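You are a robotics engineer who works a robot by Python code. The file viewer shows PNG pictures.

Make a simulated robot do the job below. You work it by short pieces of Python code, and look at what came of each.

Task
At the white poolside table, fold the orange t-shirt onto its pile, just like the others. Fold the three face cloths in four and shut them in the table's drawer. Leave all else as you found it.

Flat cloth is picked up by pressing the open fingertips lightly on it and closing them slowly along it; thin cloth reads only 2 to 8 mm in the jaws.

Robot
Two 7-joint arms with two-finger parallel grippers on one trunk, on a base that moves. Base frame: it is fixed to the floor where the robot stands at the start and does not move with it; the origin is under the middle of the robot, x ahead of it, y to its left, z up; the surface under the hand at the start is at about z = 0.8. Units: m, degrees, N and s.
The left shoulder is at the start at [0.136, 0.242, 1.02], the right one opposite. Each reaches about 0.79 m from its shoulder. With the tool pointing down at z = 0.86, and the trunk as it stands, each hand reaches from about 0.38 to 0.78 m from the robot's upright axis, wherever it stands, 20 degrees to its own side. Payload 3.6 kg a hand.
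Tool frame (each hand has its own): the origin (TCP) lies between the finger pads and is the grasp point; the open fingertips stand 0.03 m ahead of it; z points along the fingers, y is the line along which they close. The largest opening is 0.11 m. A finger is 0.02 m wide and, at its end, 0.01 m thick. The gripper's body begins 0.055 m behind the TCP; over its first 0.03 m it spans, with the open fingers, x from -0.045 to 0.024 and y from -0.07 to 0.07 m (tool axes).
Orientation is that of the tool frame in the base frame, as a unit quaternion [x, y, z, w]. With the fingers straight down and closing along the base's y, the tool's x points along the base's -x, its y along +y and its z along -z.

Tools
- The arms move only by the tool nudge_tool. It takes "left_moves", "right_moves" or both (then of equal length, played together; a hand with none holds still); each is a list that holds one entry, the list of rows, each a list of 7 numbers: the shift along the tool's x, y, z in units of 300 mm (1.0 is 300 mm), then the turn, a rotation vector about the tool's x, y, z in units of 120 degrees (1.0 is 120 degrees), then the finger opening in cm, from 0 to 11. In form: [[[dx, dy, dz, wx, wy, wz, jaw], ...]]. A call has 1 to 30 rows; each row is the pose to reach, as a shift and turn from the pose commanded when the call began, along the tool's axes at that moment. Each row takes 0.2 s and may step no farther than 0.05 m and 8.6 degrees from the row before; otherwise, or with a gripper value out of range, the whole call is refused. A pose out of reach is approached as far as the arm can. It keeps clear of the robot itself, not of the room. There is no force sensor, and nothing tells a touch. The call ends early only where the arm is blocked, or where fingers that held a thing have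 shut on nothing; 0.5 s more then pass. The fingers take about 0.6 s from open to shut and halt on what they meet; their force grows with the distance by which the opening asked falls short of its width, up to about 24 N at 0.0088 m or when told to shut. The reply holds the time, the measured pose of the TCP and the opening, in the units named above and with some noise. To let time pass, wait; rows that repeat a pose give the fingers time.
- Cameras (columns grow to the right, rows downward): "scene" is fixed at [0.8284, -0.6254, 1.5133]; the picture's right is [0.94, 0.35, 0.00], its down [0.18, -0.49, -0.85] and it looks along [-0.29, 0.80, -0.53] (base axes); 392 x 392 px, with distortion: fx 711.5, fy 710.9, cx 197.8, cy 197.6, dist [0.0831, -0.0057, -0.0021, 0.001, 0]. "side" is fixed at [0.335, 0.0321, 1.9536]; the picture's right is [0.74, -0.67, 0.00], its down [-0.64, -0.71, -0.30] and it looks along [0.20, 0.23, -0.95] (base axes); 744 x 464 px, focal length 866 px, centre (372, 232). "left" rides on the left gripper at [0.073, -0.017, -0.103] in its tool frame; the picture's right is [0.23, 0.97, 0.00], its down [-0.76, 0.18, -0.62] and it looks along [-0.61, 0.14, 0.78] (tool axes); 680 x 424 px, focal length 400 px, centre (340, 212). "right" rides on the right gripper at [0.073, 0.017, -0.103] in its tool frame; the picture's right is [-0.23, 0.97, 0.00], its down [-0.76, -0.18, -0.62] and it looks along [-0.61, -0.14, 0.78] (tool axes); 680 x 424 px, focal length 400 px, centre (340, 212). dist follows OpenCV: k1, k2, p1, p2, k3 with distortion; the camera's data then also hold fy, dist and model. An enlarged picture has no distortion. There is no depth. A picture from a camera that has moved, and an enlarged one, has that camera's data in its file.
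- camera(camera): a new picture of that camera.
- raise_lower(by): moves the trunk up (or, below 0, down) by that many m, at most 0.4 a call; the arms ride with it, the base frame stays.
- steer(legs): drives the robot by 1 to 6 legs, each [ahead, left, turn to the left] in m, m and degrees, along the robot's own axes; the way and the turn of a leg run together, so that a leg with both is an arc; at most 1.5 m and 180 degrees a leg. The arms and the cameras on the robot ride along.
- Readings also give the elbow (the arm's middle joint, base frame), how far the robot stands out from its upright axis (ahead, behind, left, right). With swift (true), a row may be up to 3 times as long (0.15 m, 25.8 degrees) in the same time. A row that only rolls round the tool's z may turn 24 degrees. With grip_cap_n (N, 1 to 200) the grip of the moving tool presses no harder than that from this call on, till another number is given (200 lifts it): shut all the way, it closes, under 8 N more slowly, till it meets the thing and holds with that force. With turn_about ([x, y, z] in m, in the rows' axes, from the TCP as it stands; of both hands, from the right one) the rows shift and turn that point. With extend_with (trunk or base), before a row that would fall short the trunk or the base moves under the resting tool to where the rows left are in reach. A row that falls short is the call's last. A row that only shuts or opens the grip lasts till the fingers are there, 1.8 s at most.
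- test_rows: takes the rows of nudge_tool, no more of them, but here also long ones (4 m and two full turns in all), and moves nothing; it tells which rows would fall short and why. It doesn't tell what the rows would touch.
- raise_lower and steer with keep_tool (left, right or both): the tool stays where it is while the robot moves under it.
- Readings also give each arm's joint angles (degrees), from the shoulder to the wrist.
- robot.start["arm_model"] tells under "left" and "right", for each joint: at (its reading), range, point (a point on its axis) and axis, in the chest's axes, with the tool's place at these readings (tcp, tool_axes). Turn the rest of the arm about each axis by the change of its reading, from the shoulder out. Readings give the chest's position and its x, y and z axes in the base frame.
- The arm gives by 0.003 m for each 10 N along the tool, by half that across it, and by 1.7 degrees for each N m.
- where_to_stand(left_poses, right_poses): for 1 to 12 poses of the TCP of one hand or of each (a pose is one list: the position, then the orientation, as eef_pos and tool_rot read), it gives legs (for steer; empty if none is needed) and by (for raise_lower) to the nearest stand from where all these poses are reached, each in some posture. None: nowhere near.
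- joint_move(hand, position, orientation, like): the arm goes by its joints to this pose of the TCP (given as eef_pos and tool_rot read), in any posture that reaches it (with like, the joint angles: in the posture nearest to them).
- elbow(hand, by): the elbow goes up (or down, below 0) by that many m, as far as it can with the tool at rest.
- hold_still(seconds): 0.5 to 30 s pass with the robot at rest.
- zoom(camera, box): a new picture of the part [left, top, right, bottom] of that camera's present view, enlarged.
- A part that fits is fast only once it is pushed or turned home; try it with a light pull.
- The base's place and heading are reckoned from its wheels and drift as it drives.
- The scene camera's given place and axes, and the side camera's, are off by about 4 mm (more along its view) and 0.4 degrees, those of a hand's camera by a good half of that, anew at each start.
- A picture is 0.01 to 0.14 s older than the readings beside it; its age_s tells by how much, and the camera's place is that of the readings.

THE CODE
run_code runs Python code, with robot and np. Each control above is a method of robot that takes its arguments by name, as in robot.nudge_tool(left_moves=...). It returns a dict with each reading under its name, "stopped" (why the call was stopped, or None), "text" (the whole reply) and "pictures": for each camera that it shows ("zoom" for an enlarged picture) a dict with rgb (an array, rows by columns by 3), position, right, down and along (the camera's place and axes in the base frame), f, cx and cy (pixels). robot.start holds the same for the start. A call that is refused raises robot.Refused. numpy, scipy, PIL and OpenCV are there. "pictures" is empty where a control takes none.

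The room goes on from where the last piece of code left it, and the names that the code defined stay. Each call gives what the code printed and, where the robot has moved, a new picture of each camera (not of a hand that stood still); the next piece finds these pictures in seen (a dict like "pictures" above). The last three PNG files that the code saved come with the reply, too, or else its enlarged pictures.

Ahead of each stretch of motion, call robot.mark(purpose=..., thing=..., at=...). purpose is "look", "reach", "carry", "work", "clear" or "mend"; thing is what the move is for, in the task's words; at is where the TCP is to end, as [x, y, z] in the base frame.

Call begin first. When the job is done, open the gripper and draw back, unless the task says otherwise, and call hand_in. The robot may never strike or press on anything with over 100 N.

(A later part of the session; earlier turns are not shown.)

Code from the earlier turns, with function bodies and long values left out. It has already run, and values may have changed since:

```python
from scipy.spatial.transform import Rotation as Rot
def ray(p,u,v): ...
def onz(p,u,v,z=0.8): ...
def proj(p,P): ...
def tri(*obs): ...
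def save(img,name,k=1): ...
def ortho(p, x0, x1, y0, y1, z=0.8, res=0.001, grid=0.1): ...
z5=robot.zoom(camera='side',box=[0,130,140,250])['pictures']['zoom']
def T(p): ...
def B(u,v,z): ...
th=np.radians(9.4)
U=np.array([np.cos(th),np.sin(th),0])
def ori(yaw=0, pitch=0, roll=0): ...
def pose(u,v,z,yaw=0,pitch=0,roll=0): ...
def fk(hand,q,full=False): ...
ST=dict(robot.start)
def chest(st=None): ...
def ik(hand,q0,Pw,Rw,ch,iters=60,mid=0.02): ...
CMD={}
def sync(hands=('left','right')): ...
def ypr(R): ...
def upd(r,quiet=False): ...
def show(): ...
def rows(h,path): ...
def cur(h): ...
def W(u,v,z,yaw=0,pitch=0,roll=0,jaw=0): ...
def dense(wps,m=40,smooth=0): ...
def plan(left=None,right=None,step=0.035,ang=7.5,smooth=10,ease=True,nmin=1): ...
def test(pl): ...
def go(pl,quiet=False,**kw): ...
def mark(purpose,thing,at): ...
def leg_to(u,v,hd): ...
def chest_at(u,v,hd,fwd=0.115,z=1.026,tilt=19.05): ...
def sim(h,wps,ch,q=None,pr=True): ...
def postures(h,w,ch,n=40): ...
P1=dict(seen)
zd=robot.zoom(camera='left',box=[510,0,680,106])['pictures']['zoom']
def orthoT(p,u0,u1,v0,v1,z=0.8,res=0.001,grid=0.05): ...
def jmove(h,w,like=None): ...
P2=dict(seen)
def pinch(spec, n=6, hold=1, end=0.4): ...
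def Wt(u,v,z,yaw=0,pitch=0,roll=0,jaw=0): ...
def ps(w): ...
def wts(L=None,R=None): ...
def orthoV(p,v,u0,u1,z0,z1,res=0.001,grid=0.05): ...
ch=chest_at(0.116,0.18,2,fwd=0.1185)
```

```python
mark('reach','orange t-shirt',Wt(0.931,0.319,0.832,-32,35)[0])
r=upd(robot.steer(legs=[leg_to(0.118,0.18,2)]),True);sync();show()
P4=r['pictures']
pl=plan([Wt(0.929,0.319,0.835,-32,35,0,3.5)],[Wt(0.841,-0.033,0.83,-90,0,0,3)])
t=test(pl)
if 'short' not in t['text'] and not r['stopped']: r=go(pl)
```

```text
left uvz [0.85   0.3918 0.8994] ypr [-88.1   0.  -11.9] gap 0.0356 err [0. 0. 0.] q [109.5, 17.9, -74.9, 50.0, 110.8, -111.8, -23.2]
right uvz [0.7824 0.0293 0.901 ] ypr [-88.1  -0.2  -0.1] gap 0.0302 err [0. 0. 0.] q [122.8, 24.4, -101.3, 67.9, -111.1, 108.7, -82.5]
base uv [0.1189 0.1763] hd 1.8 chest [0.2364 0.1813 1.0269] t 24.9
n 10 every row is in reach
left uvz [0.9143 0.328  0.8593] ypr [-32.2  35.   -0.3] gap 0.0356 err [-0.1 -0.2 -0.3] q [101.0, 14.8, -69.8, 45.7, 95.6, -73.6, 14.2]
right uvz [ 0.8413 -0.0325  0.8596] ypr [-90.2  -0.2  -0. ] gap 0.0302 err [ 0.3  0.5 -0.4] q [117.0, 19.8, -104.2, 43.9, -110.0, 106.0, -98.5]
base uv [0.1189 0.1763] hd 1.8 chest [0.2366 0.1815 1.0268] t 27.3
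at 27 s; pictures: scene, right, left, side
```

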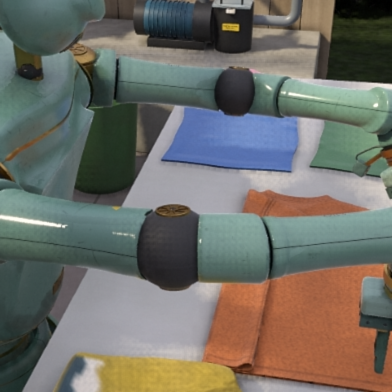

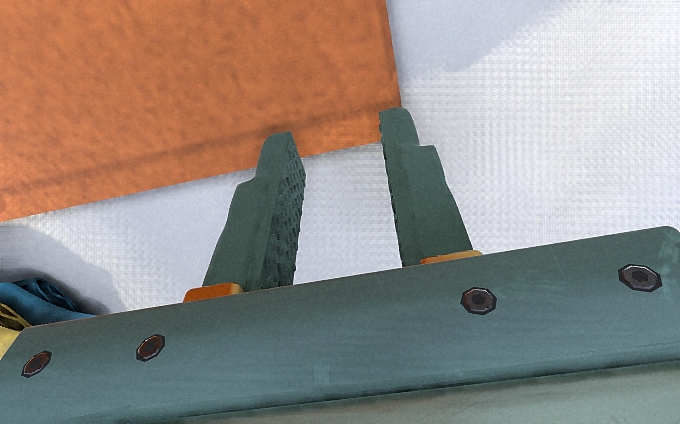

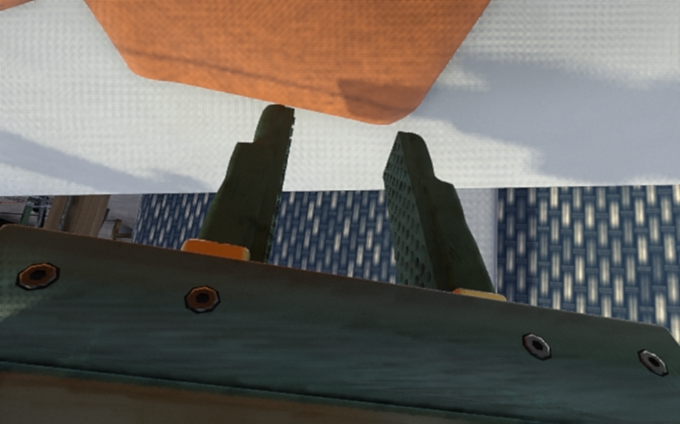

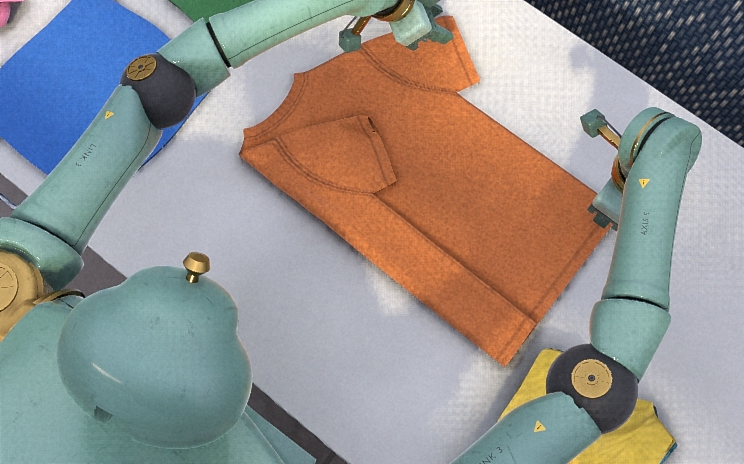

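```python
P5=dict(seen)
def tz(p,pts,z=0.804): 
    for u,v in pts: print((u,v),T(onz(p,u,v,z)))
print('L');tz(P5['left'],[(390,124),(412,115),(490,0),(133,73),(250,98)],0.805)
print('R');tz(P5['right'],[(386,0),(401,105),(380,143),(0,221)],0.804)
save(orthoT(P4['left'],0.7,1.05,0.15,0.5,0.805,0.0006,0.02),'a.png')
save(orthoT(P4['right'],0.55,0.95,-0.2,0.1,0.805,0.0006,0.02),'b.png')
```

```text
L
(390, 124) [0.9632 0.3258 0.805 ]
(412, 115) [0.9572 0.3373 0.805 ]
(490, 0) [0.9008 0.3711 0.805 ]
(133, 73) [0.9051 0.2263 0.805 ]
(250, 98) [0.9317 0.269  0.805 ]
R
(386, 0) [0.8682 0.0078 0.804 ]
(401, 105) [ 0.868  -0.0325  0.804 ]
(380, 143) [ 0.8565 -0.0481  0.804 ]
(0, 221) [ 0.6585 -0.0479  0.804 ]
Traceback (most recent call last):
  File "code28", line 7, in <module>
    save(orthoT(P4['left'],0.7,1.05,0.15,0.5,0.805,0.0006,0.02),'a.png')
                ~~^^^^^^^^
KeyError: 'left'
at 27 s; pictures: none, as the robot has not moved
```

```python
def err(h): return 1000*(np.array(ST[h+'_eef_pos'])-CMD[h][0])[2]
wl=Wt(0.934,0.322,0.8065,-32,35,0,3.5);wr=Wt(0.846,-0.033,0.8018,-90,0,0,3)
mark('reach','orange t-shirt',wl[0])
r=go(plan([wl],[wr],step=0.012))
if err('left')>0.9 and err('right')>0.9:
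    yl=wl[1].apply([0,1,0])
    mark('work','orange t-shirt',wl[0]-0.015*yl)
    r=go(pinch({'left':(-yl,wl[0][2]),'right':(-U,wr[0][2])},n=5,hold=0))
```

```text
left uvz [0.9193 0.3312 0.8342] ypr [-32.4  35.2  -0.3] gap 0.0346 err [-0.1  0.1  3.1] q [98.9, 13.2, -69.0, 41.4, 94.5, -70.3, 9.4]
right uvz [ 0.8456 -0.0324  0.8325] ypr [-90.2  -0.2  -0. ] gap 0.0302 err [-0.4  0.6  0.7] q [113.8, 18.5, -103.9, 40.9, -109.8, 103.1, -98.6]
base uv [0.1189 0.1763] hd 1.8 chest [0.2359 0.1814 1.0269] t 28.9
at 29 s; pictures: scene, right, left, side
```

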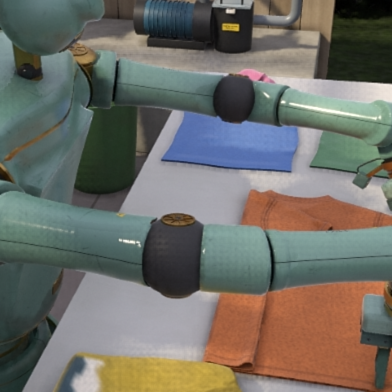

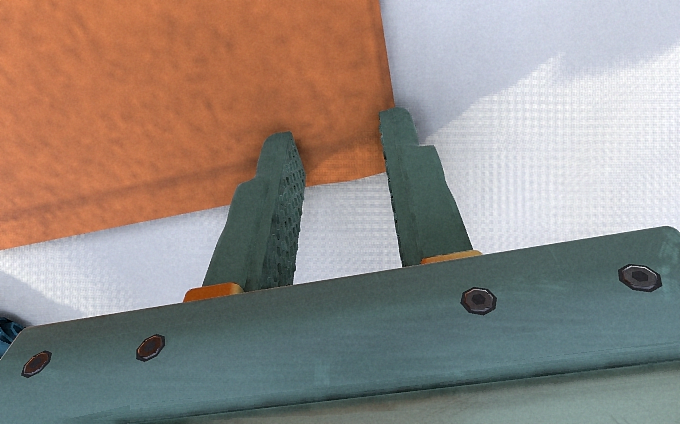

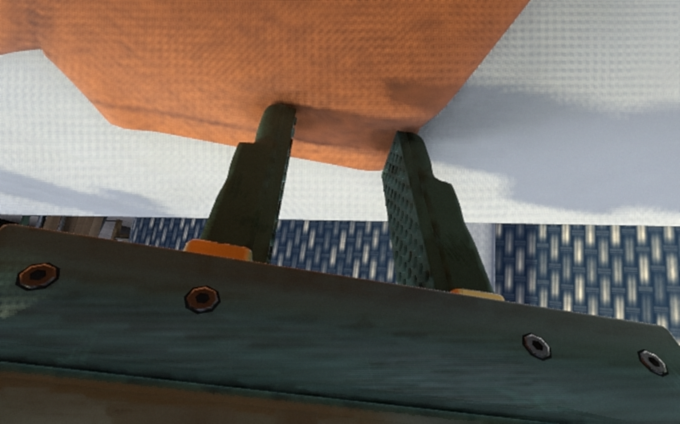

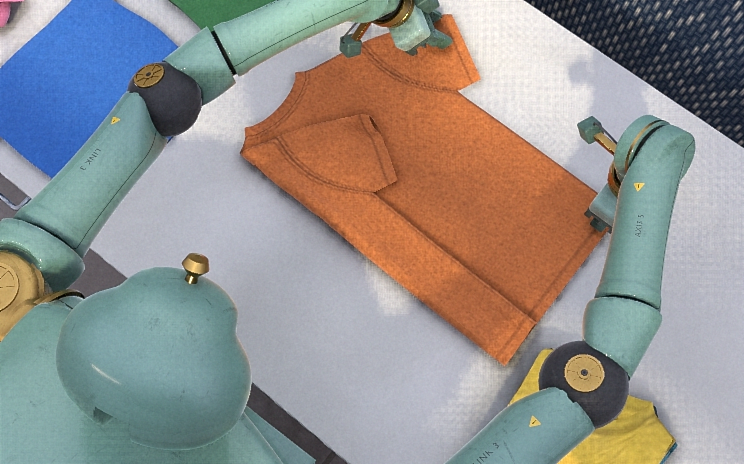

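```python
yl=wl[1].apply([0,1,0])
mark('work','orange t-shirt',wl[0]-0.015*yl)
r=go(pinch({'left':(-yl,wl[0][2]+0.001),'right':(-U,0.8308)},n=5,hold=0))
```

```text
left uvz [0.9118 0.3185 0.8346] ypr [-31.9  35.2   0.2] gap 0.0032 err [0.6 0.5 2.5] q [99.3, 14.3, -72.3, 45.7, 95.1, -69.4, 13.6]
right uvz [ 0.8331 -0.0326  0.8323] ypr [-90.2   0.   -0.2] gap 0.0058 err [0.1 0.4 1.5] q [114.4, 22.4, -103.5, 49.2, -110.4, 102.0, -93.8]
base uv [0.1189 0.1763] hd 1.8 chest [0.2357 0.1816 1.0274] t 30.4
at 30 s; pictures: scene, right, left, side
```

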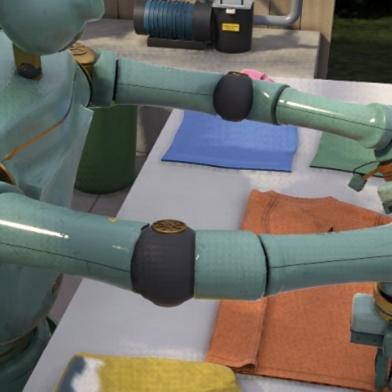

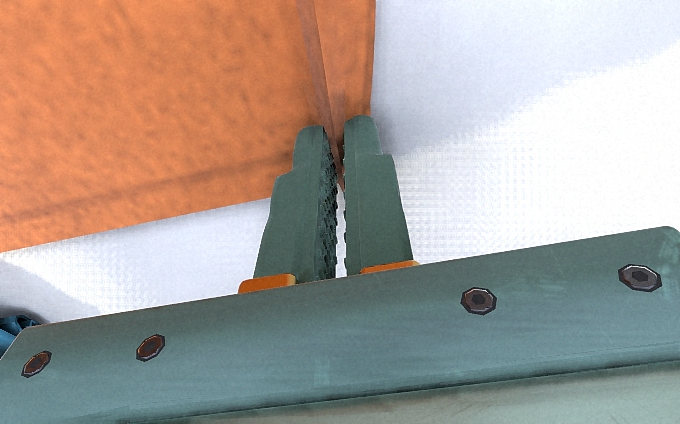

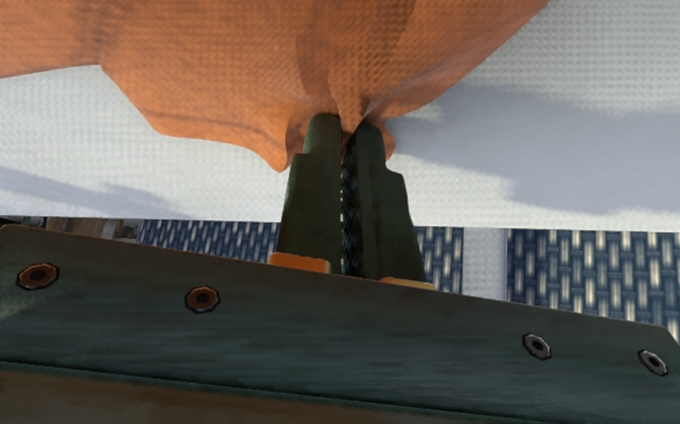

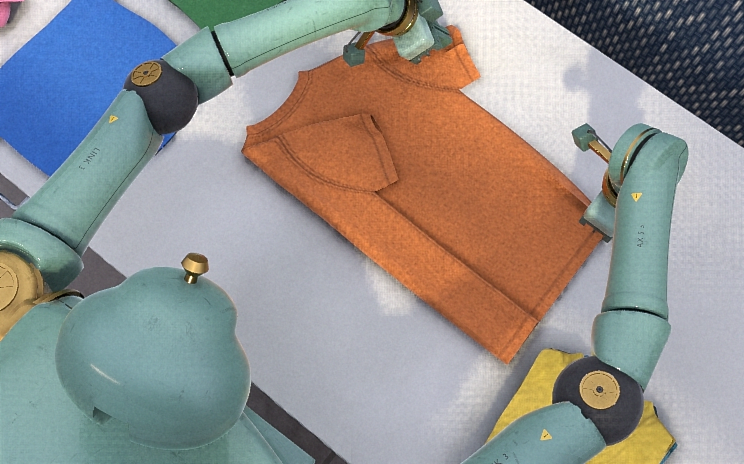

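```python
L=[Wt(0.868,0.310,0.872,-55,27),Wt(0.79,0.310,0.918,-90,20,-5),Wt(0.712,0.310,0.880,-122,22,-10),Wt(0.656,0.309,0.824,-145,25,-15)]
R_=[Wt(0.816,-0.033,0.828,-90,0,0),Wt(0.787,-0.033,0.842,-90,0,-12),Wt(0.760,-0.033,0.833,-90,0,-26),Wt(0.744,-0.033,0.816,-90,0,-35)]
pl=plan(L,R_,step=0.025,smooth=20,ang=8)
t=test(pl)
if 'short' not in t['text']:
    mark('work','orange t-shirt',L[-1][0]);r=go(pl)
```

```text
n 16 every row is in reach
left uvz [0.6615 0.3222 0.8505] ypr [-144.7   24.8  -15. ] gap 0.0036 err [-0.1 -0.2  0.2] q [85.8, 35.7, -57.2, 94.8, 136.7, -116.8, -48.1]
right uvz [ 0.7269 -0.0326  0.8407] ypr [-89.9  -0.3 -34.7] gap 0.004 err [0.1 0.4 0.1] q [115.1, 53.2, -102.0, 118.7, -147.8, 83.2, -38.5]
base uv [0.1189 0.1763] hd 1.8 chest [0.2363 0.1814 1.0274] t 34.3
at 34 s; pictures: scene, right, left, side
```

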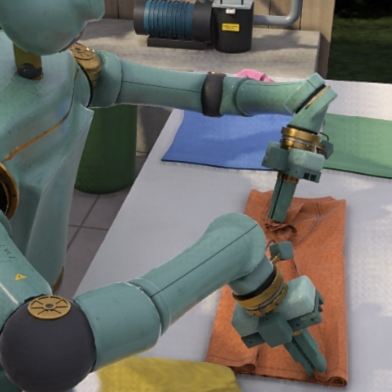

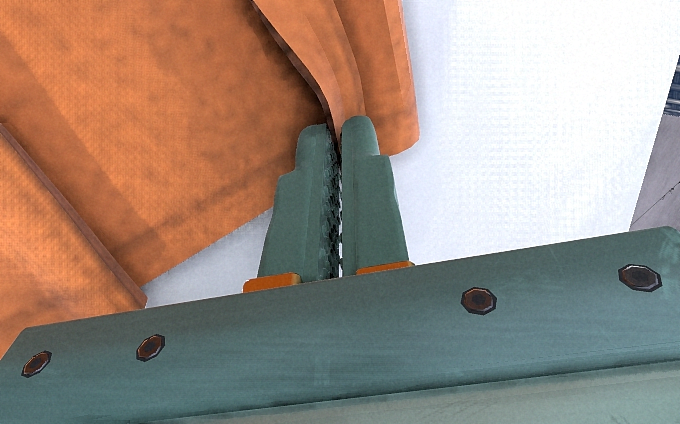

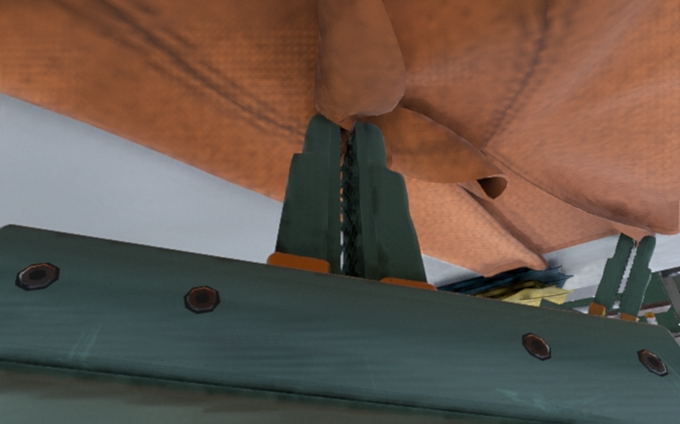

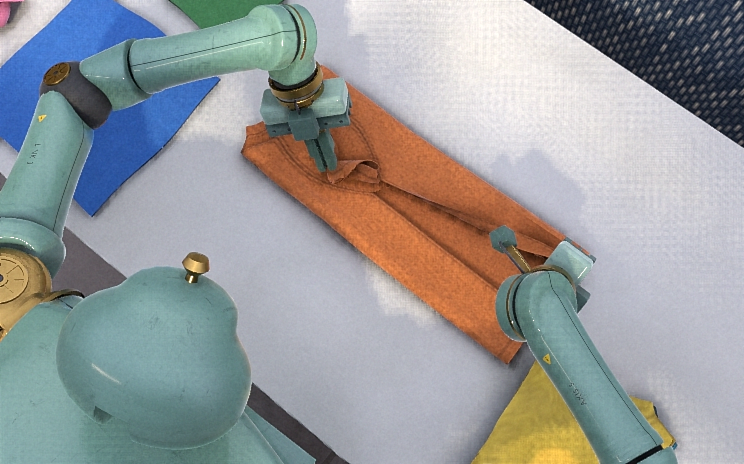

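```python
save(orthoT(seen['side'],0.5,0.9,-0.15,0.55,0.808,0.0006),'a.png')
z=robot.zoom(camera='side',box=[270,110,430,210])['pictures']['zoom'];save(z['rgb'],'b.png')
```

```text
at 34 s; pictures: a.png, b.png
```

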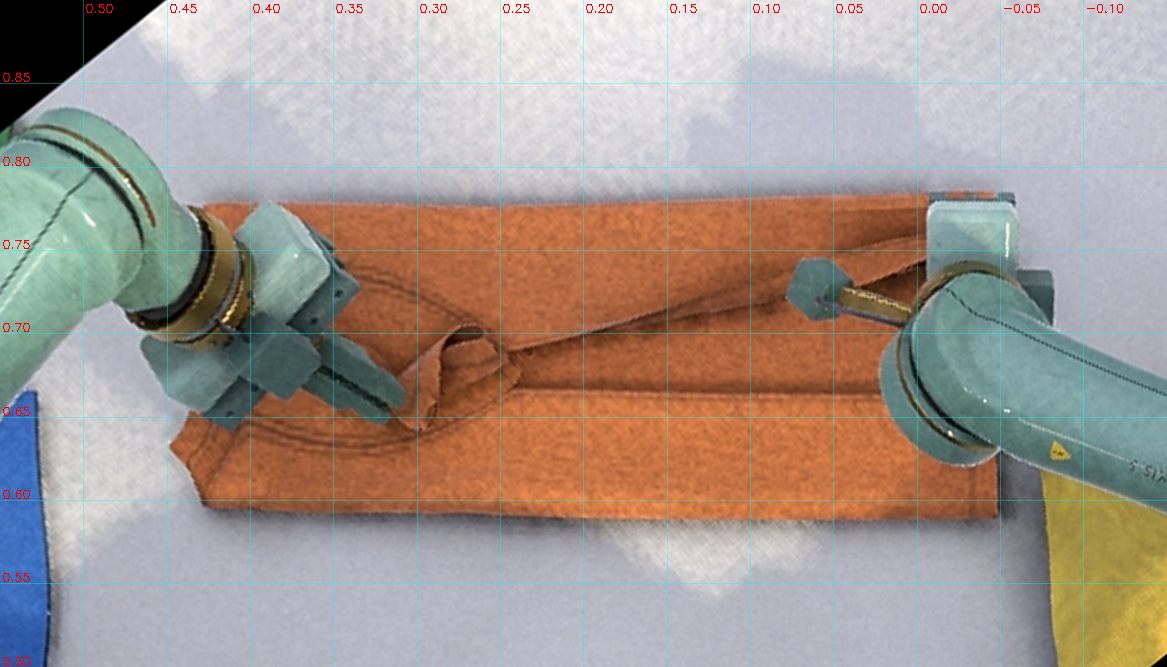

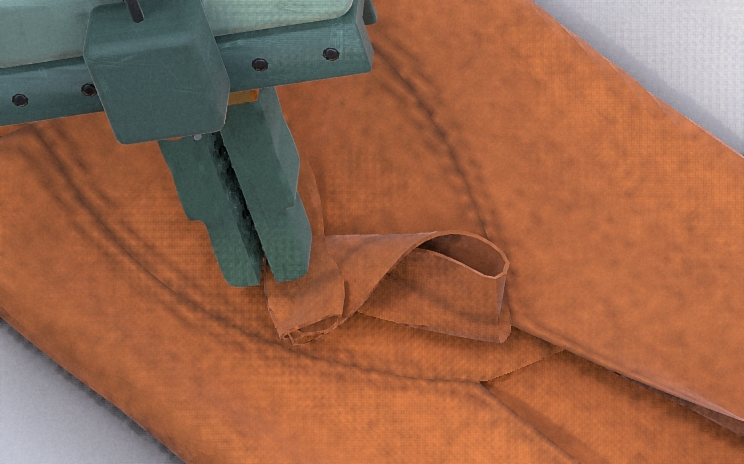

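```python
L=[Wt(0.649,0.321,0.826,-145,22,-10,3.5),Wt(0.622,0.342,0.828,-138,15,0,3.5),Wt(0.61,0.345,0.88,-125,5,0,3.5)]
R_=[Wt(0.732,-0.033,0.822,-90,0,-30,3),Wt(0.701,-0.033,0.824,-90,0,-12,3),Wt(0.675,-0.033,0.875,-90,0,0,3)]
pl=plan(L,R_,step=0.02,smooth=10)
t=test(pl)
if 'short' not in t['text']:
    mark('clear','orange t-shirt',L[-1][0]);r=go(pl)
```

```text
n 8 every row is in reach
left uvz [0.6115 0.3476 0.9094] ypr [-125.1    5.2   -0.3] gap 0.0346 err [-0.   0.5 -0.5] q [109.4, 40.5, -75.9, 111.3, 143.6, -124.7, -11.0]
right uvz [ 0.6751 -0.0326  0.9048] ypr [-89.9   0.1   0.1] gap 0.0302 err [ 0.1  0.4 -0.2] q [127.3, 46.8, -100.7, 103.2, -112.5, 109.4, -68.2]
base uv [0.1189 0.1763] hd 1.8 chest [0.2364 0.1815 1.0273] t 36.5
at 37 s; pictures: scene, right, left, side
```

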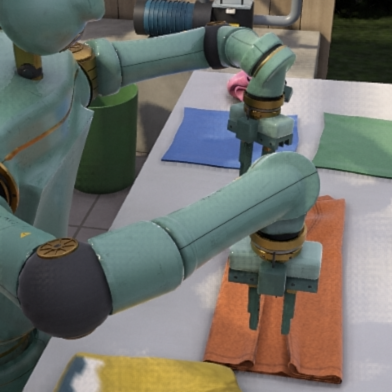

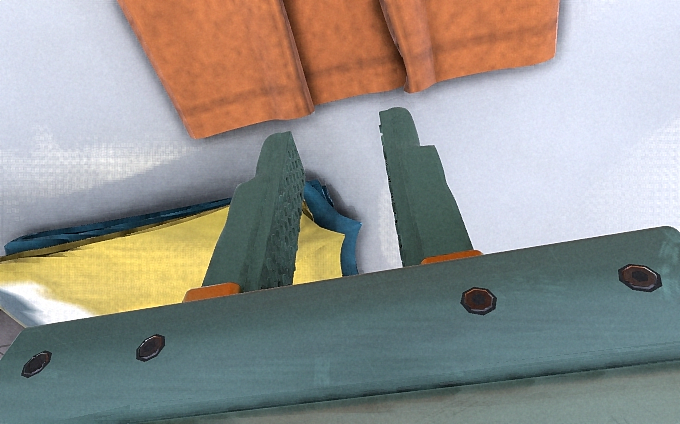

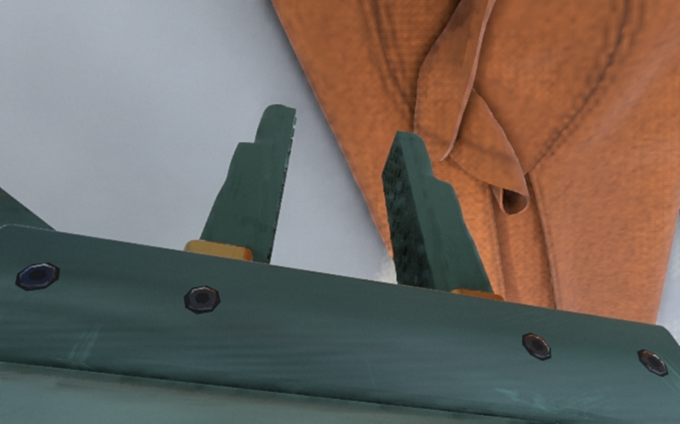

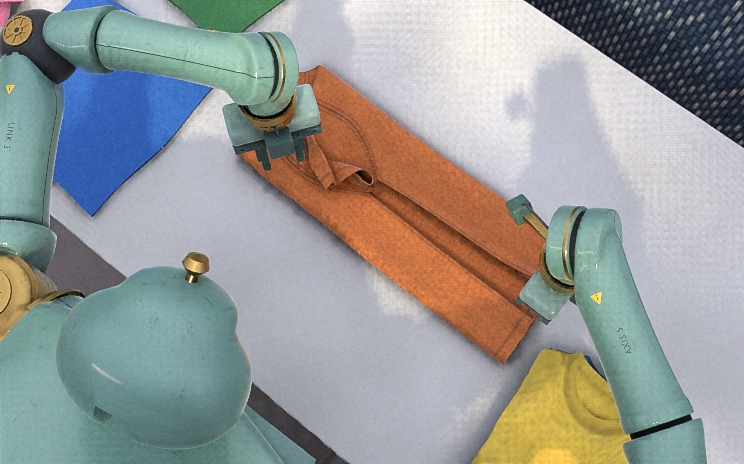

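```python
P6=dict(seen)
z=robot.zoom(camera='side',box=[270,100,430,200])['pictures']['zoom'];save(orthoT(z,0.56,0.8,0.18,0.44,0.815,0.0003,0.02),'a.png')
z2=robot.zoom(camera='left',box=[340,0,680,230])['pictures']['zoom'];save(z2['rgb'],'b.png',1.3)
z3b=robot.zoom(camera='right',box=[0,120,420,382])['pictures']['zoom'];save(z3b['rgb'],'c.png',1.3)
```

```text
at 37 s; pictures: a.png, b.png, c.png
```

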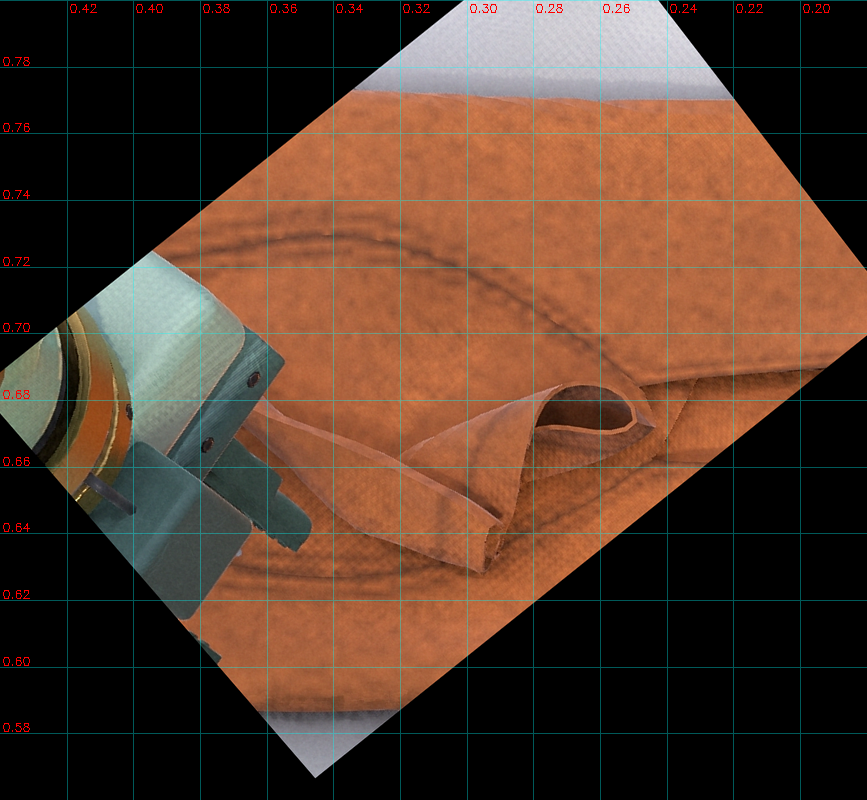

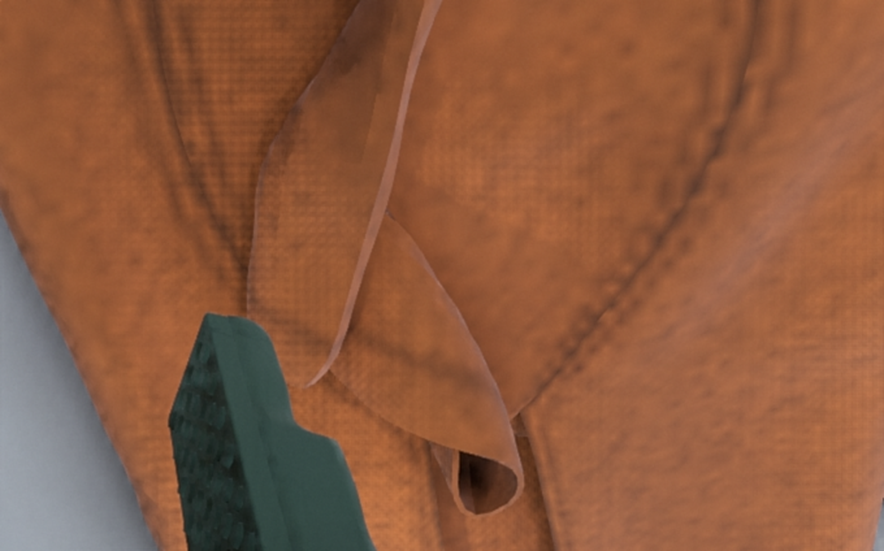

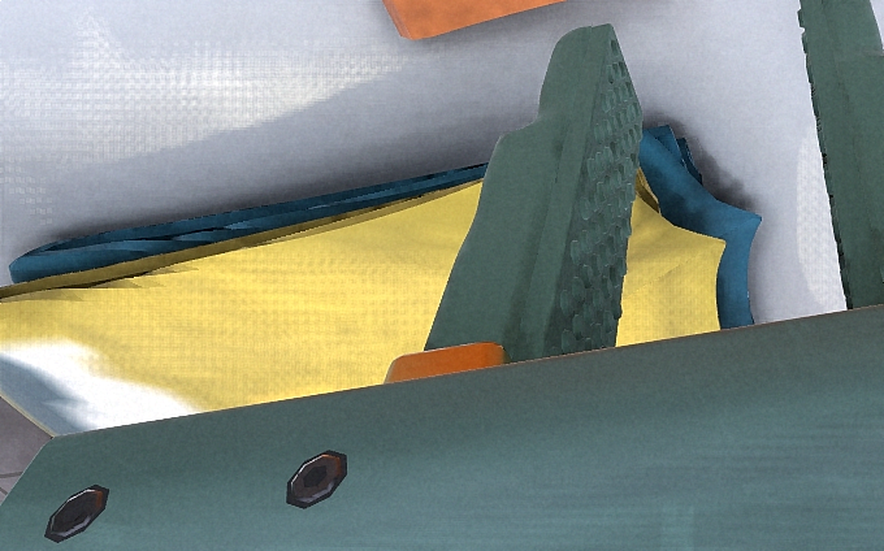

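```python
def sp(u,v,zz=0.815): return proj(z,B(u,v,zz))[0]
for (a,b),(u,v) in (((388,212),(0.662,0.321)),((520,412),(0.684,0.249)),((306,385),(0.6285,0.295)),((330,368),(0.643,0.291))):
    X,e=tri((z2,a/1.3,b/1.3),(z,*sp(u,v)));print(T(X),np.round(e,4))
def test_shift(L,R,dv=0,du=0,**kw):
    f=lambda ws:[(w[0]-B(du,dv,0),w[1],w[2]) for w in ws] if ws else None
    return test(plan(f(L),f(R),smooth=0,**kw))
L=[Wt(0.72,0.2,0.88,-180,-15),Wt(0.765,-0.025,0.85,-180,-32,0,3),Wt(0.765,-0.025,0.81,-180,-32,0,3),Wt(0.765,0.19,0.95,-180,-15,-10),Wt(0.765,0.39,0.83,-180,0,-25)]
R_=[Wt(0.6,-0.06,0.88,-150,-20),Wt(0.61,-0.025,0.85,-180,-40,0,3),Wt(0.61,-0.025,0.81,-180,-40,0,3),Wt(0.61,0.19,0.95,-180,-30,0),Wt(0.61,0.39,0.83,-180,-20,5)]
for dv in(0,-0.04): test_shift(L,R_,dv)
```

```text
[0.6636 0.3183 0.8227] [0.0037 0.0037]
[0.6868 0.2489 0.8157] [0.0029 0.0029]
[0.634  0.2892 0.8293] [0.0092 0.0092]
[0.6445 0.2873 0.8257] [0.0044 0.0044]
n 32 left hand would fall short: row 8, 9 (row 8: joint 2 at its end (1 is at the shoulder); short by 0.049 m and 3.0 degrees; another posture of the arm reaches the last pose; with extend_with the robot looks for a place from which the rows are in reach)
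right hand would fall short: row 7, 8, 9, 10 (row 7: joint 4 at its end (1 is at the shoulder); short by 0.016 m and 10.0 degrees; the last pose is in reach with the trunk moved by 0.15 m; with extend_with the robot looks for a place from which the rows are in reach)
n 32 left hand would fall short: row 8 (row 8: the arm would meet the other arm; short by 0.02 m and 1.0 degrees; another posture of the arm reaches the last pose; with extend_with the robot looks for a place from which the rows are in reach)
right hand would fall short: row 7, 8, 9, 16 (row 7: joint 4 at its end (1 is at the shoulder); short by 0.015 m and 10.0 degrees; no clear posture reaches the last pose from here; it does with the base 0.071 m ahead and 0.071 to the left; it does with the tool turned by [24.0, -17.0, 5.0] degrees about the base axes; with extend_with the robot looks for a place from which the rows are in reach)
at 37 s; pictures: scene, side
```

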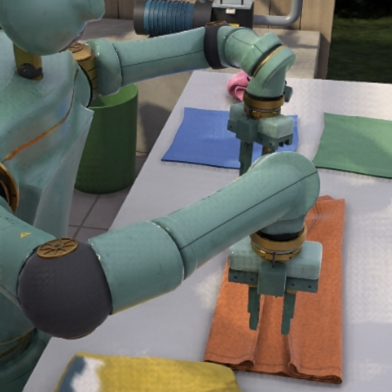

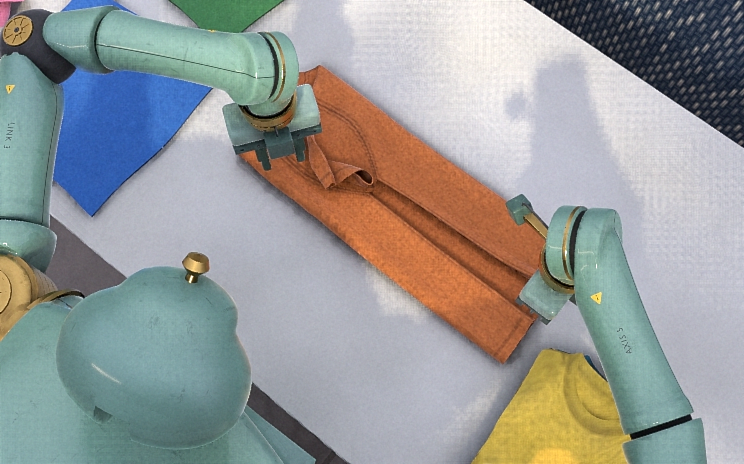

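```python
def remap(ws,u,v,hd):
    if not ws: return None
    b=ST['robot x, y, heading'];Rz=Rot.from_euler('z',b[2]-(hd+np.degrees(th)),degrees=True)
    return [(np.array([b[0],b[1],0])+Rz.apply(w[0]-B(u,v,0)),Rz*w[1],w[2]) for w in ws]
def test_at(L,R,u,v,hd):
    L=remap(L,u,v,hd);R=remap(R,u,v,hd);kw={}
    for h,ws in(('left',L),('right',R)):
        if ws: kw[h+'_moves']=rows(h,ws)
    r=robot.test_rows(**kw);print((u,v,hd),r['text'])
L=[Wt(0.765,-0.025,0.87,-170,-5),Wt(0.765,-0.025,0.81,-180,-5,0,3),Wt(0.765,0.04,0.88,-180,-5,-5)]
R_=[Wt(0.6,-0.04,0.87,-150,-15),Wt(0.61,-0.025,0.81,-180,-20,0,3),Wt(0.61,0.04,0.88,-180,-20,-5)]
for st in((0.118,0.05,-10),(0.118,0.05,0),(0.118,0.12,-15),(0.118,0.0,0)): test_at(L,R_,*st)
L=[Wt(0.765,0.3,0.9,-170,-5),Wt(0.765,0.39,0.83,-180,-5,-25,0),Wt(0.765,0.45,0.86,-180,-5,0,3),Wt(0.755,0.23,0.86,-180,-5,10,3),Wt(0.755,0.23,0.81,-180,-5,15,3)]
R_=[Wt(0.6,0.28,0.9,-150,-15),Wt(0.61,0.39,0.83,-180,-20,-25,0),Wt(0.61,0.45,0.86,-180,-20,0,3),Wt(0.615,0.23,0.86,-180,-20,10,3),Wt(0.615,0.23,0.81,-180,-20,15,3)]
for st in((0.118,0.33,-10),(0.118,0.33,0),(0.118,0.4,-15),(0.118,0.4,-10)): test_at(L,R_,*st)
```

```text
(0.118, 0.05, -10) every row is in reach
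(0.118, 0.05, 0) every row is in reach
(0.118, 0.12, -15) every row is in reach
(0.118, 0.0, 0) every row is in reach
(0.118, 0.33, -10) right hand would fall short: row 2, 3 (row 2: joint 2 at its end (1 is at the shoulder); short by 0.017 m and 5.0 degrees; another posture of the arm reaches the last pose; with extend_with the robot looks for a place from which the rows are in reach)
(0.118, 0.33, 0) left hand would fall short: row 4, 5 (row 4: joint 2 at its end (1 is at the shoulder); short by 0.03 m and 1.0 degrees; no clear posture reaches the last pose from here; it does with the base 0.071 m ahead and -0.071 to the left; it does with the tool turned by [-16.0, -24.0, -7.0] degrees about the base axes; with extend_with the robot looks for a place from which the rows are in reach)
(0.118, 0.4, -15) every row is in reach
(0.118, 0.4, -10) left hand would fall short: row 4, 5 (row 4: joint 2 at its end (1 is at the shoulder); short by 0.019 m and 1.0 degrees; the last pose is in reach with the trunk moved by -0.1 m; with extend_with the robot looks for a place from which the rows are in reach)
at 37 s; pictures: scene, side
```

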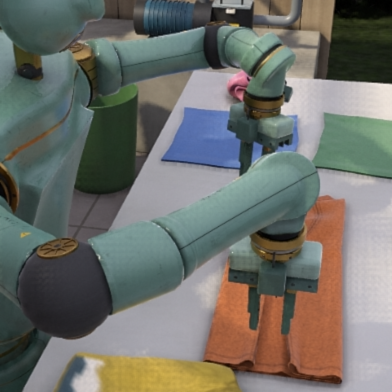

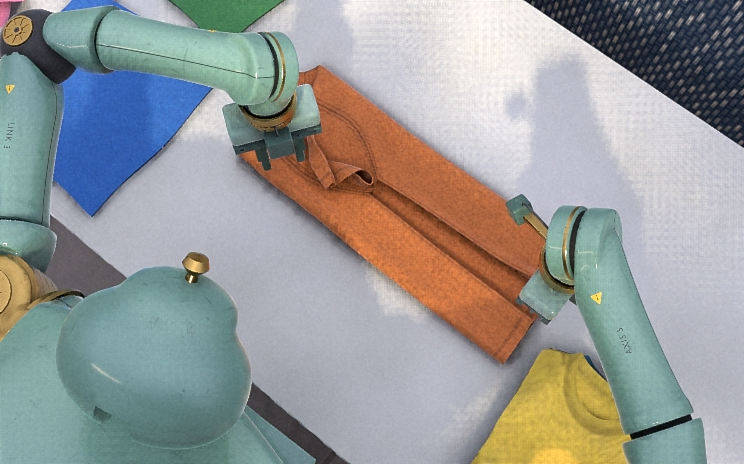

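```python
fl=lambda a,b:(679-a/1.5,423-b/1.5)
for n,(a,b),zz in(('foot',(890,550),0.02),('foot2',(850,520),0.02),('footside',(0,275),0.02),('footside2',(740,636),0.02)):
    print(n,T(onz(zd,*fl(a,b),zz)))
X,e=tri((zd,*fl(765,580)),(z5,62,300));print('handle right bend',T(X),e)
hz=X[2]
for n,(a,b) in(('left bend',(180,430)),('left root',(295,222)),('right root',(888,378))): print(n,T(onz(zd,*fl(a,b),hz)))
save(P1['left']['rgb'][::-1,::-1],'a.png',1.5)
```

```text
foot [0.4183 0.9861 0.02  ]
foot2 [0.4244 1.0074 0.02  ]
footside [0.4257 1.4095 0.02  ]
footside2 [0.3769 1.0265 0.02  ]
handle right bend [0.3362 0.6886 0.6771] [0.0020383990445774613, 0.0020383990445771803]
left bend [0.333  0.7826 0.6771]
left root [0.3638 0.7869 0.6771]
right root [0.3646 0.684  0.6771]
at 37 s; pictures: a.png
```

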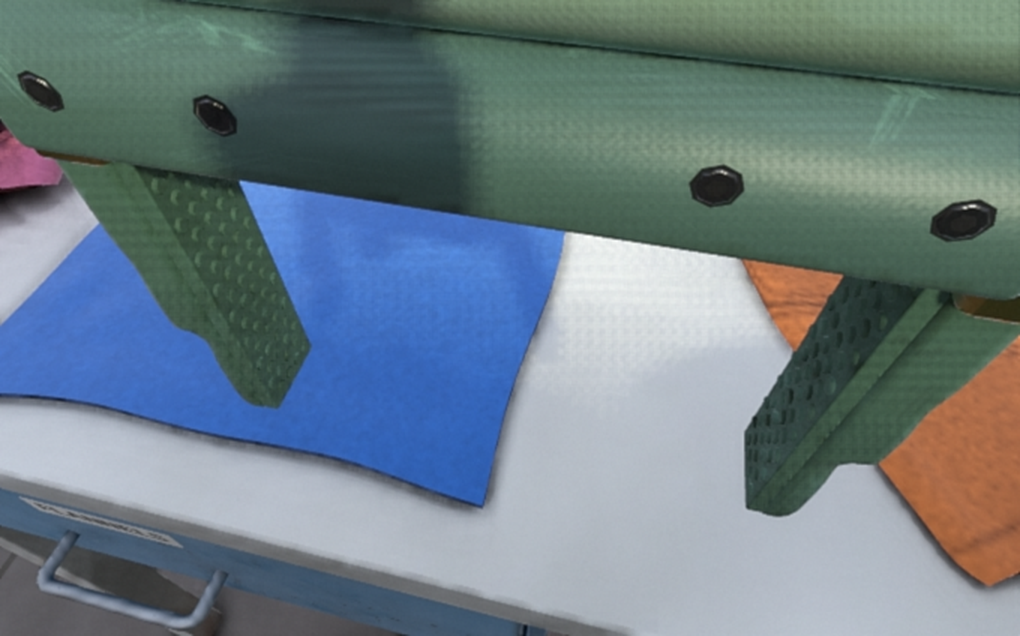

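```python
L=[Wt(0.668,0.29,0.86,-130,0,0,0.5),Wt(0.67,0.283,0.8145,-135,0,0,0.5),Wt(0.645,0.315,0.8135,-140,0,0,0.5),Wt(0.618,0.347,0.8145,-145,0,0,0.5),Wt(0.612,0.355,0.86,-150,0,0,0.5),Wt(0.66,0.38,0.90,-160,0,0,3)]
pl=plan(L,None,step=0.022,smooth=6)
t=test(pl)
if 'short' not in t['text']:
    mark('work','orange t-shirt',L[3][0]);r=go(pl)
    z=robot.zoom(camera='side',box=[270,100,430,200])['pictures']['zoom']
```

```text
n 16 every row is in reach
left uvz [0.6599 0.3807 0.9293] ypr [-160.    -0.1   -0.1] gap 0.0302 err [-0.1  0.7 -0.7] q [108.6, 38.6, -71.3, 101.2, 145.8, -138.1, -46.4]
right uvz [ 0.6751 -0.0327  0.9046] ypr [-89.9   0.2   0. ] gap 0.0302 err [ 0.1  0.3 -0.4] q [127.3, 46.8, -100.7, 103.2, -112.5, 109.4, -68.1]
base uv [0.1189 0.1763] hd 1.8 chest [0.2364 0.1814 1.0272] t 40.1
at 40 s; pictures: scene, left, side, 111_zoom.png
```

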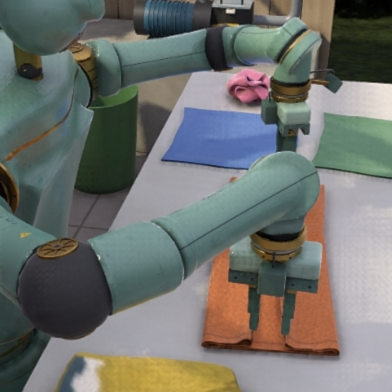

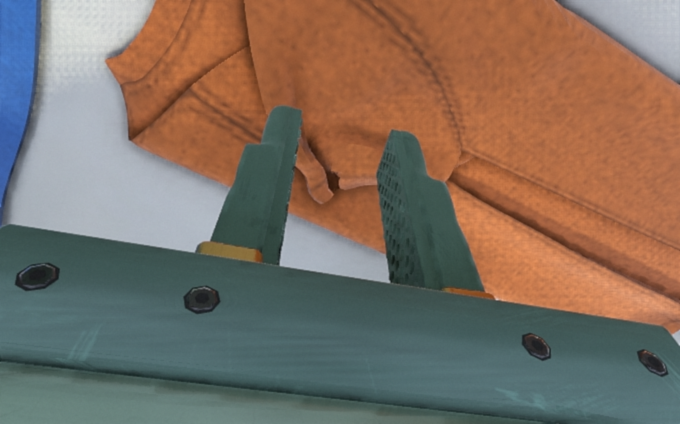

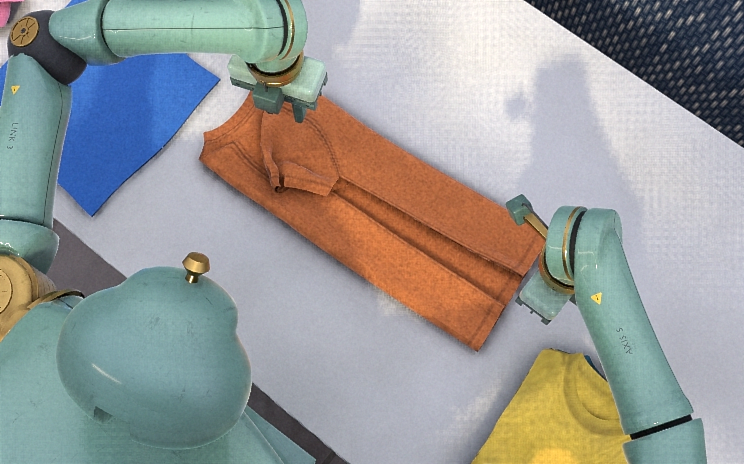

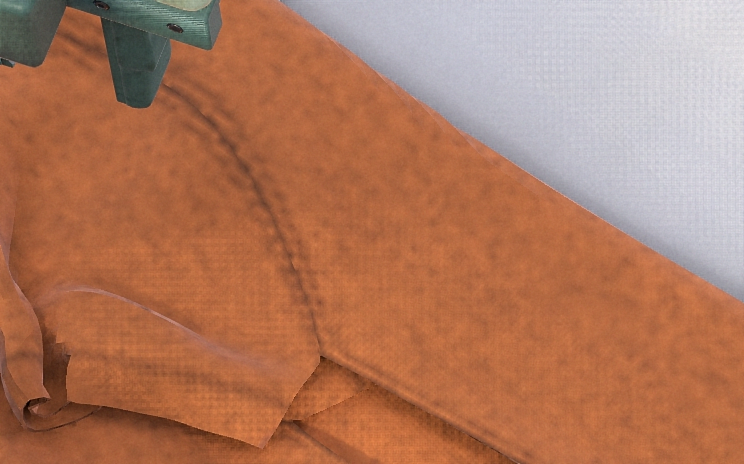

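```python
P7=dict(seen)
z=robot.zoom(camera='side',box=[170,70,570,370])['pictures']['zoom']
save(orthoT(z,0.48,0.85,-0.1,0.56,0.808,0.0005,0.05),'a.png')
```

```text
at 40 s; pictures: a.png
```

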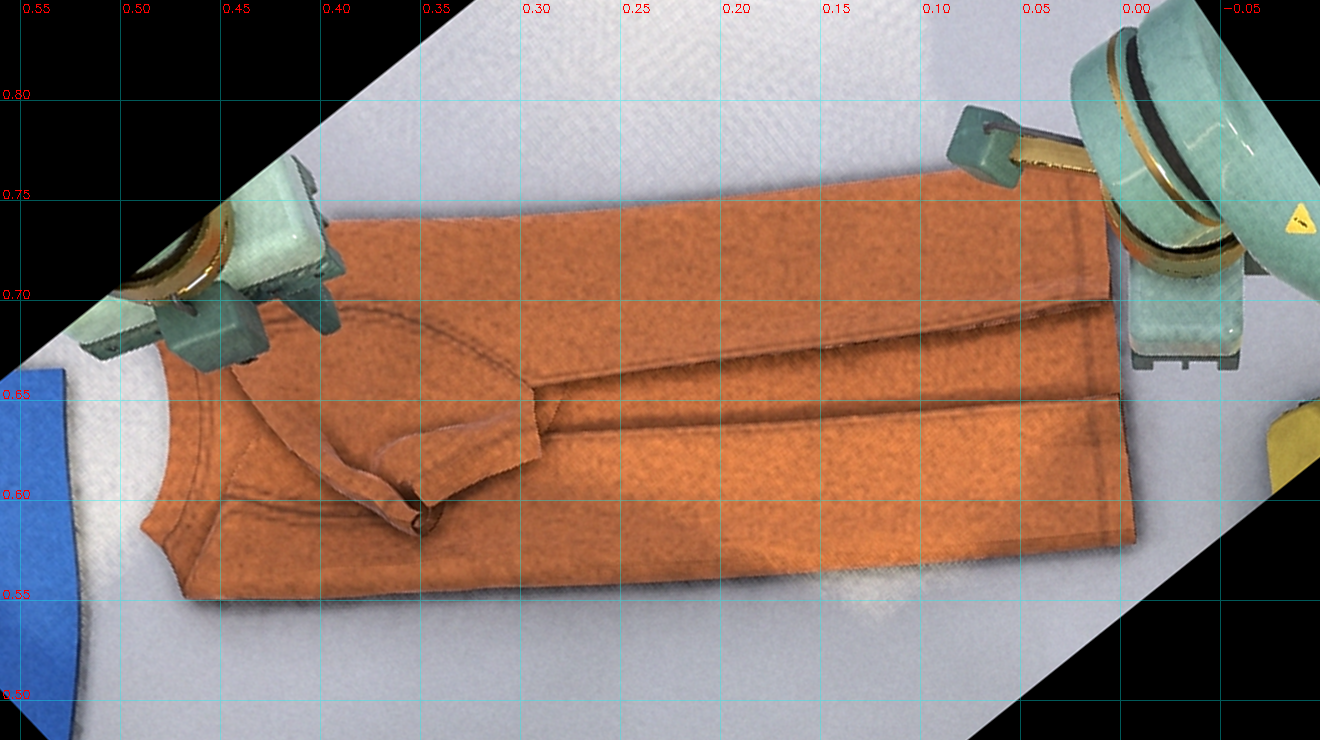

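```python
L=[Wt(0.75,0.03,0.87,-170,-5),Wt(0.7515,0.0295,0.81,-176,-5,0,3),Wt(0.745,0.10,0.88,-176,-5,-5)]
R_=[Wt(0.59,0.0,0.87,-150,-15),Wt(0.5964,0.0153,0.81,-176,-18,0,3),Wt(0.59,0.086,0.88,-176,-18,-5)]
for st in((0.118,0.176,-15),(0.118,0.176,-10),(0.118,0.14,-12)): test_at(L,R_,*st)
L=[Wt(0.73,0.37,0.9,-170,-5),Wt(0.722,0.44,0.83,-176,-5,-25,0),Wt(0.72,0.49,0.86,-176,-5,0,3),Wt(0.73,0.26,0.86,-176,-5,10,3),Wt(0.73,0.26,0.81,-176,-5,15,3)]
R_=[Wt(0.575,0.35,0.9,-150,-15),Wt(0.568,0.428,0.83,-176,-18,-25,0),Wt(0.565,0.48,0.86,-176,-18,0,3),Wt(0.585,0.25,0.86,-176,-18,10,3),Wt(0.585,0.25,0.81,-176,-18,15,3)]
for st in((0.118,0.42,-15),(0.118,0.45,-15),(0.118,0.42,-12),(0.1,0.43,-15)): test_at(L,R_,*st)
```

```text
(0.118, 0.176, -15) every row is in reach
(0.118, 0.176, -10) every row is in reach
(0.118, 0.14, -12) every row is in reach
(0.118, 0.42, -15) every row is in reach
(0.118, 0.45, -15) every row is in reach
(0.118, 0.42, -12) every row is in reach
(0.1, 0.43, -15) every row is in reach
at 40 s; pictures: scene, side
```

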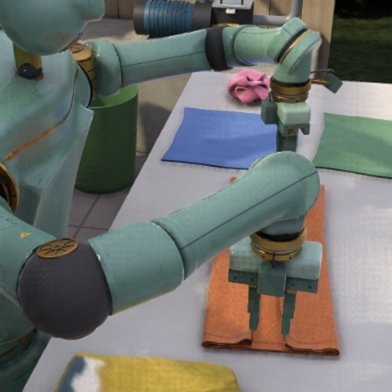

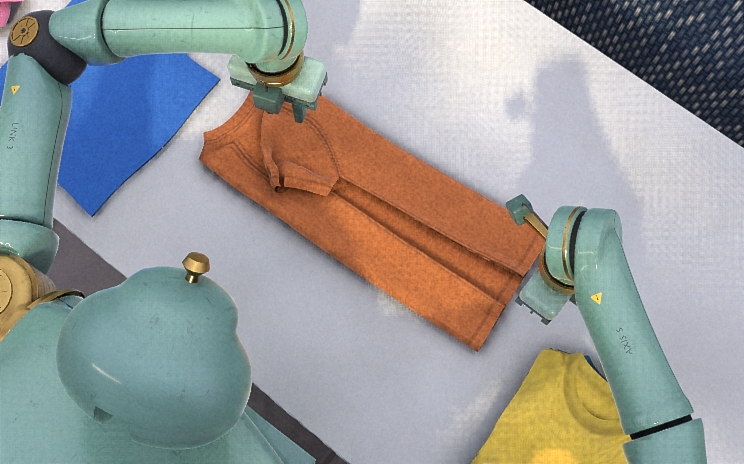

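```python
wl=Wt(0.7515,0.0295,0.84,-176,-5,0,3);wr=Wt(0.5964,0.0153,0.84,-176,-18,0,3)
mark('reach','orange t-shirt',wl[0])
r=upd(robot.steer(legs=[leg_to(0.112,0.16,-12)]),True);sync();show()
pl=plan([Wt(0.745,0.08,0.875,-174,-5,0,3),wl],[Wt(0.595,0.0,0.87,-165,-16,0,3),wr],smooth=20,ang=8.2)
t=test(pl)
if 'short' not in t['text'] and not r['stopped']: r=go(pl)
```

```text
left uvz [0.6853 0.2325 0.9296] ypr [-173.4   -0.1   -0.1] gap 0.0302 err [0. 0. 0.] q [108.7, 38.6, -71.5, 101.1, 146.0, -138.1, -46.3]
right uvz [ 0.6036 -0.1727  0.9043] ypr [-103.4   -0.1    0.1] gap 0.0302 err [0. 0. 0.] q [127.2, 46.8, -100.7, 103.2, -112.5, 109.4, -68.1]
base uv [0.1132 0.1638] hd -11.5 chest [0.2272 0.1376 1.0271] t 41.6
n 11 every row is in reach
left uvz [0.7487 0.0299 0.8693] ypr [-175.8   -4.9   -0.1] gap 0.0302 err [-0.2  0.6 -0.6] q [101.1, -2.4, -65.0, 55.8, 111.5, -130.9, -64.5]
right uvz [0.5871 0.0154 0.8684] ypr [-176.1  -17.9   -0.1] gap 0.0302 err [-0.1  0.8 -0.1] q [112.3, 26.2, -87.8, 120.0, -137.2, 106.9, 44.6]
base uv [0.1132 0.1638] hd -11.4 chest [0.2272 0.1379 1.0272] t 44.3
at 44 s; pictures: scene, right, left, side
```

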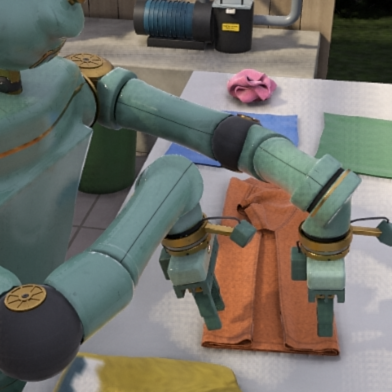

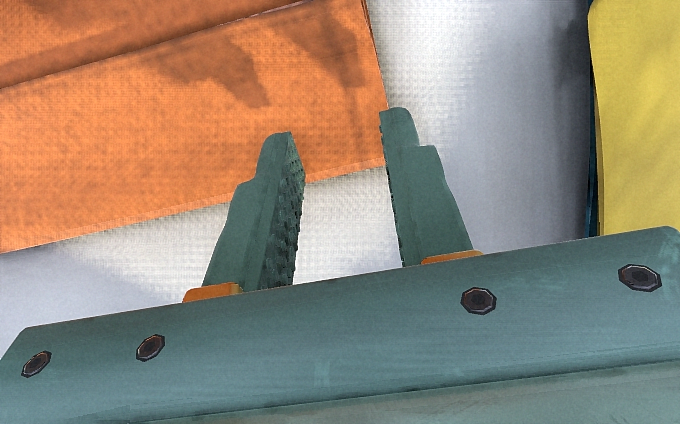

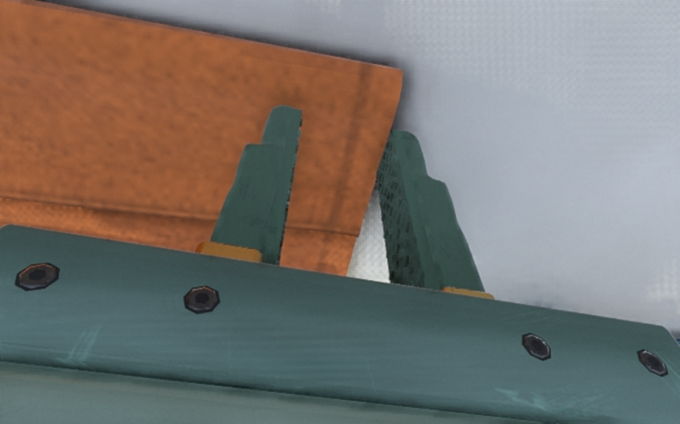

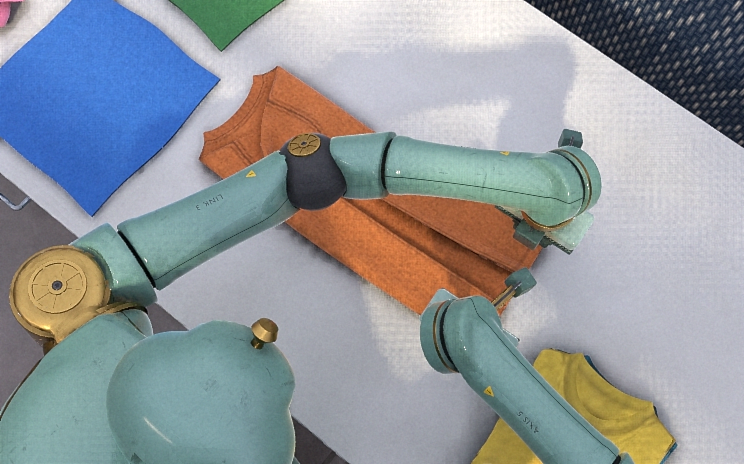

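```python
P8=dict(seen)
print('L');tz(P8['left'],[(404,69),(346,276),(100,15)],0.808)
print('R');tz(P8['right'],[(362,0),(388,105),(385,164),(0,254)],0.808)
print('S');tz(P8['side'],[(199,158),(204,133),(254,76),(279,66)],0.806)
```

```text
L
(404, 69) [0.7791 0.0094 0.808 ]
(346, 276) [ 0.6624 -0.0029  0.808 ]
(100, 15) [0.7637 0.1279 0.808 ]
R
(362, 0) [0.6484 0.0011 0.808 ]
(388, 105) [ 0.6062 -0.0047  0.808 ]
(385, 164) [ 0.5802 -0.0005  0.808 ]
(0, 254) [0.5581 0.2103 0.808 ]
S
(199, 158) [0.5534 0.469  0.806 ]
(204, 133) [0.5868 0.4896 0.806 ]
(254, 76) [0.7011 0.4937 0.806 ]
(279, 66) [0.7368 0.4756 0.806 ]
at 44 s; pictures: none, as the robot has not moved
```

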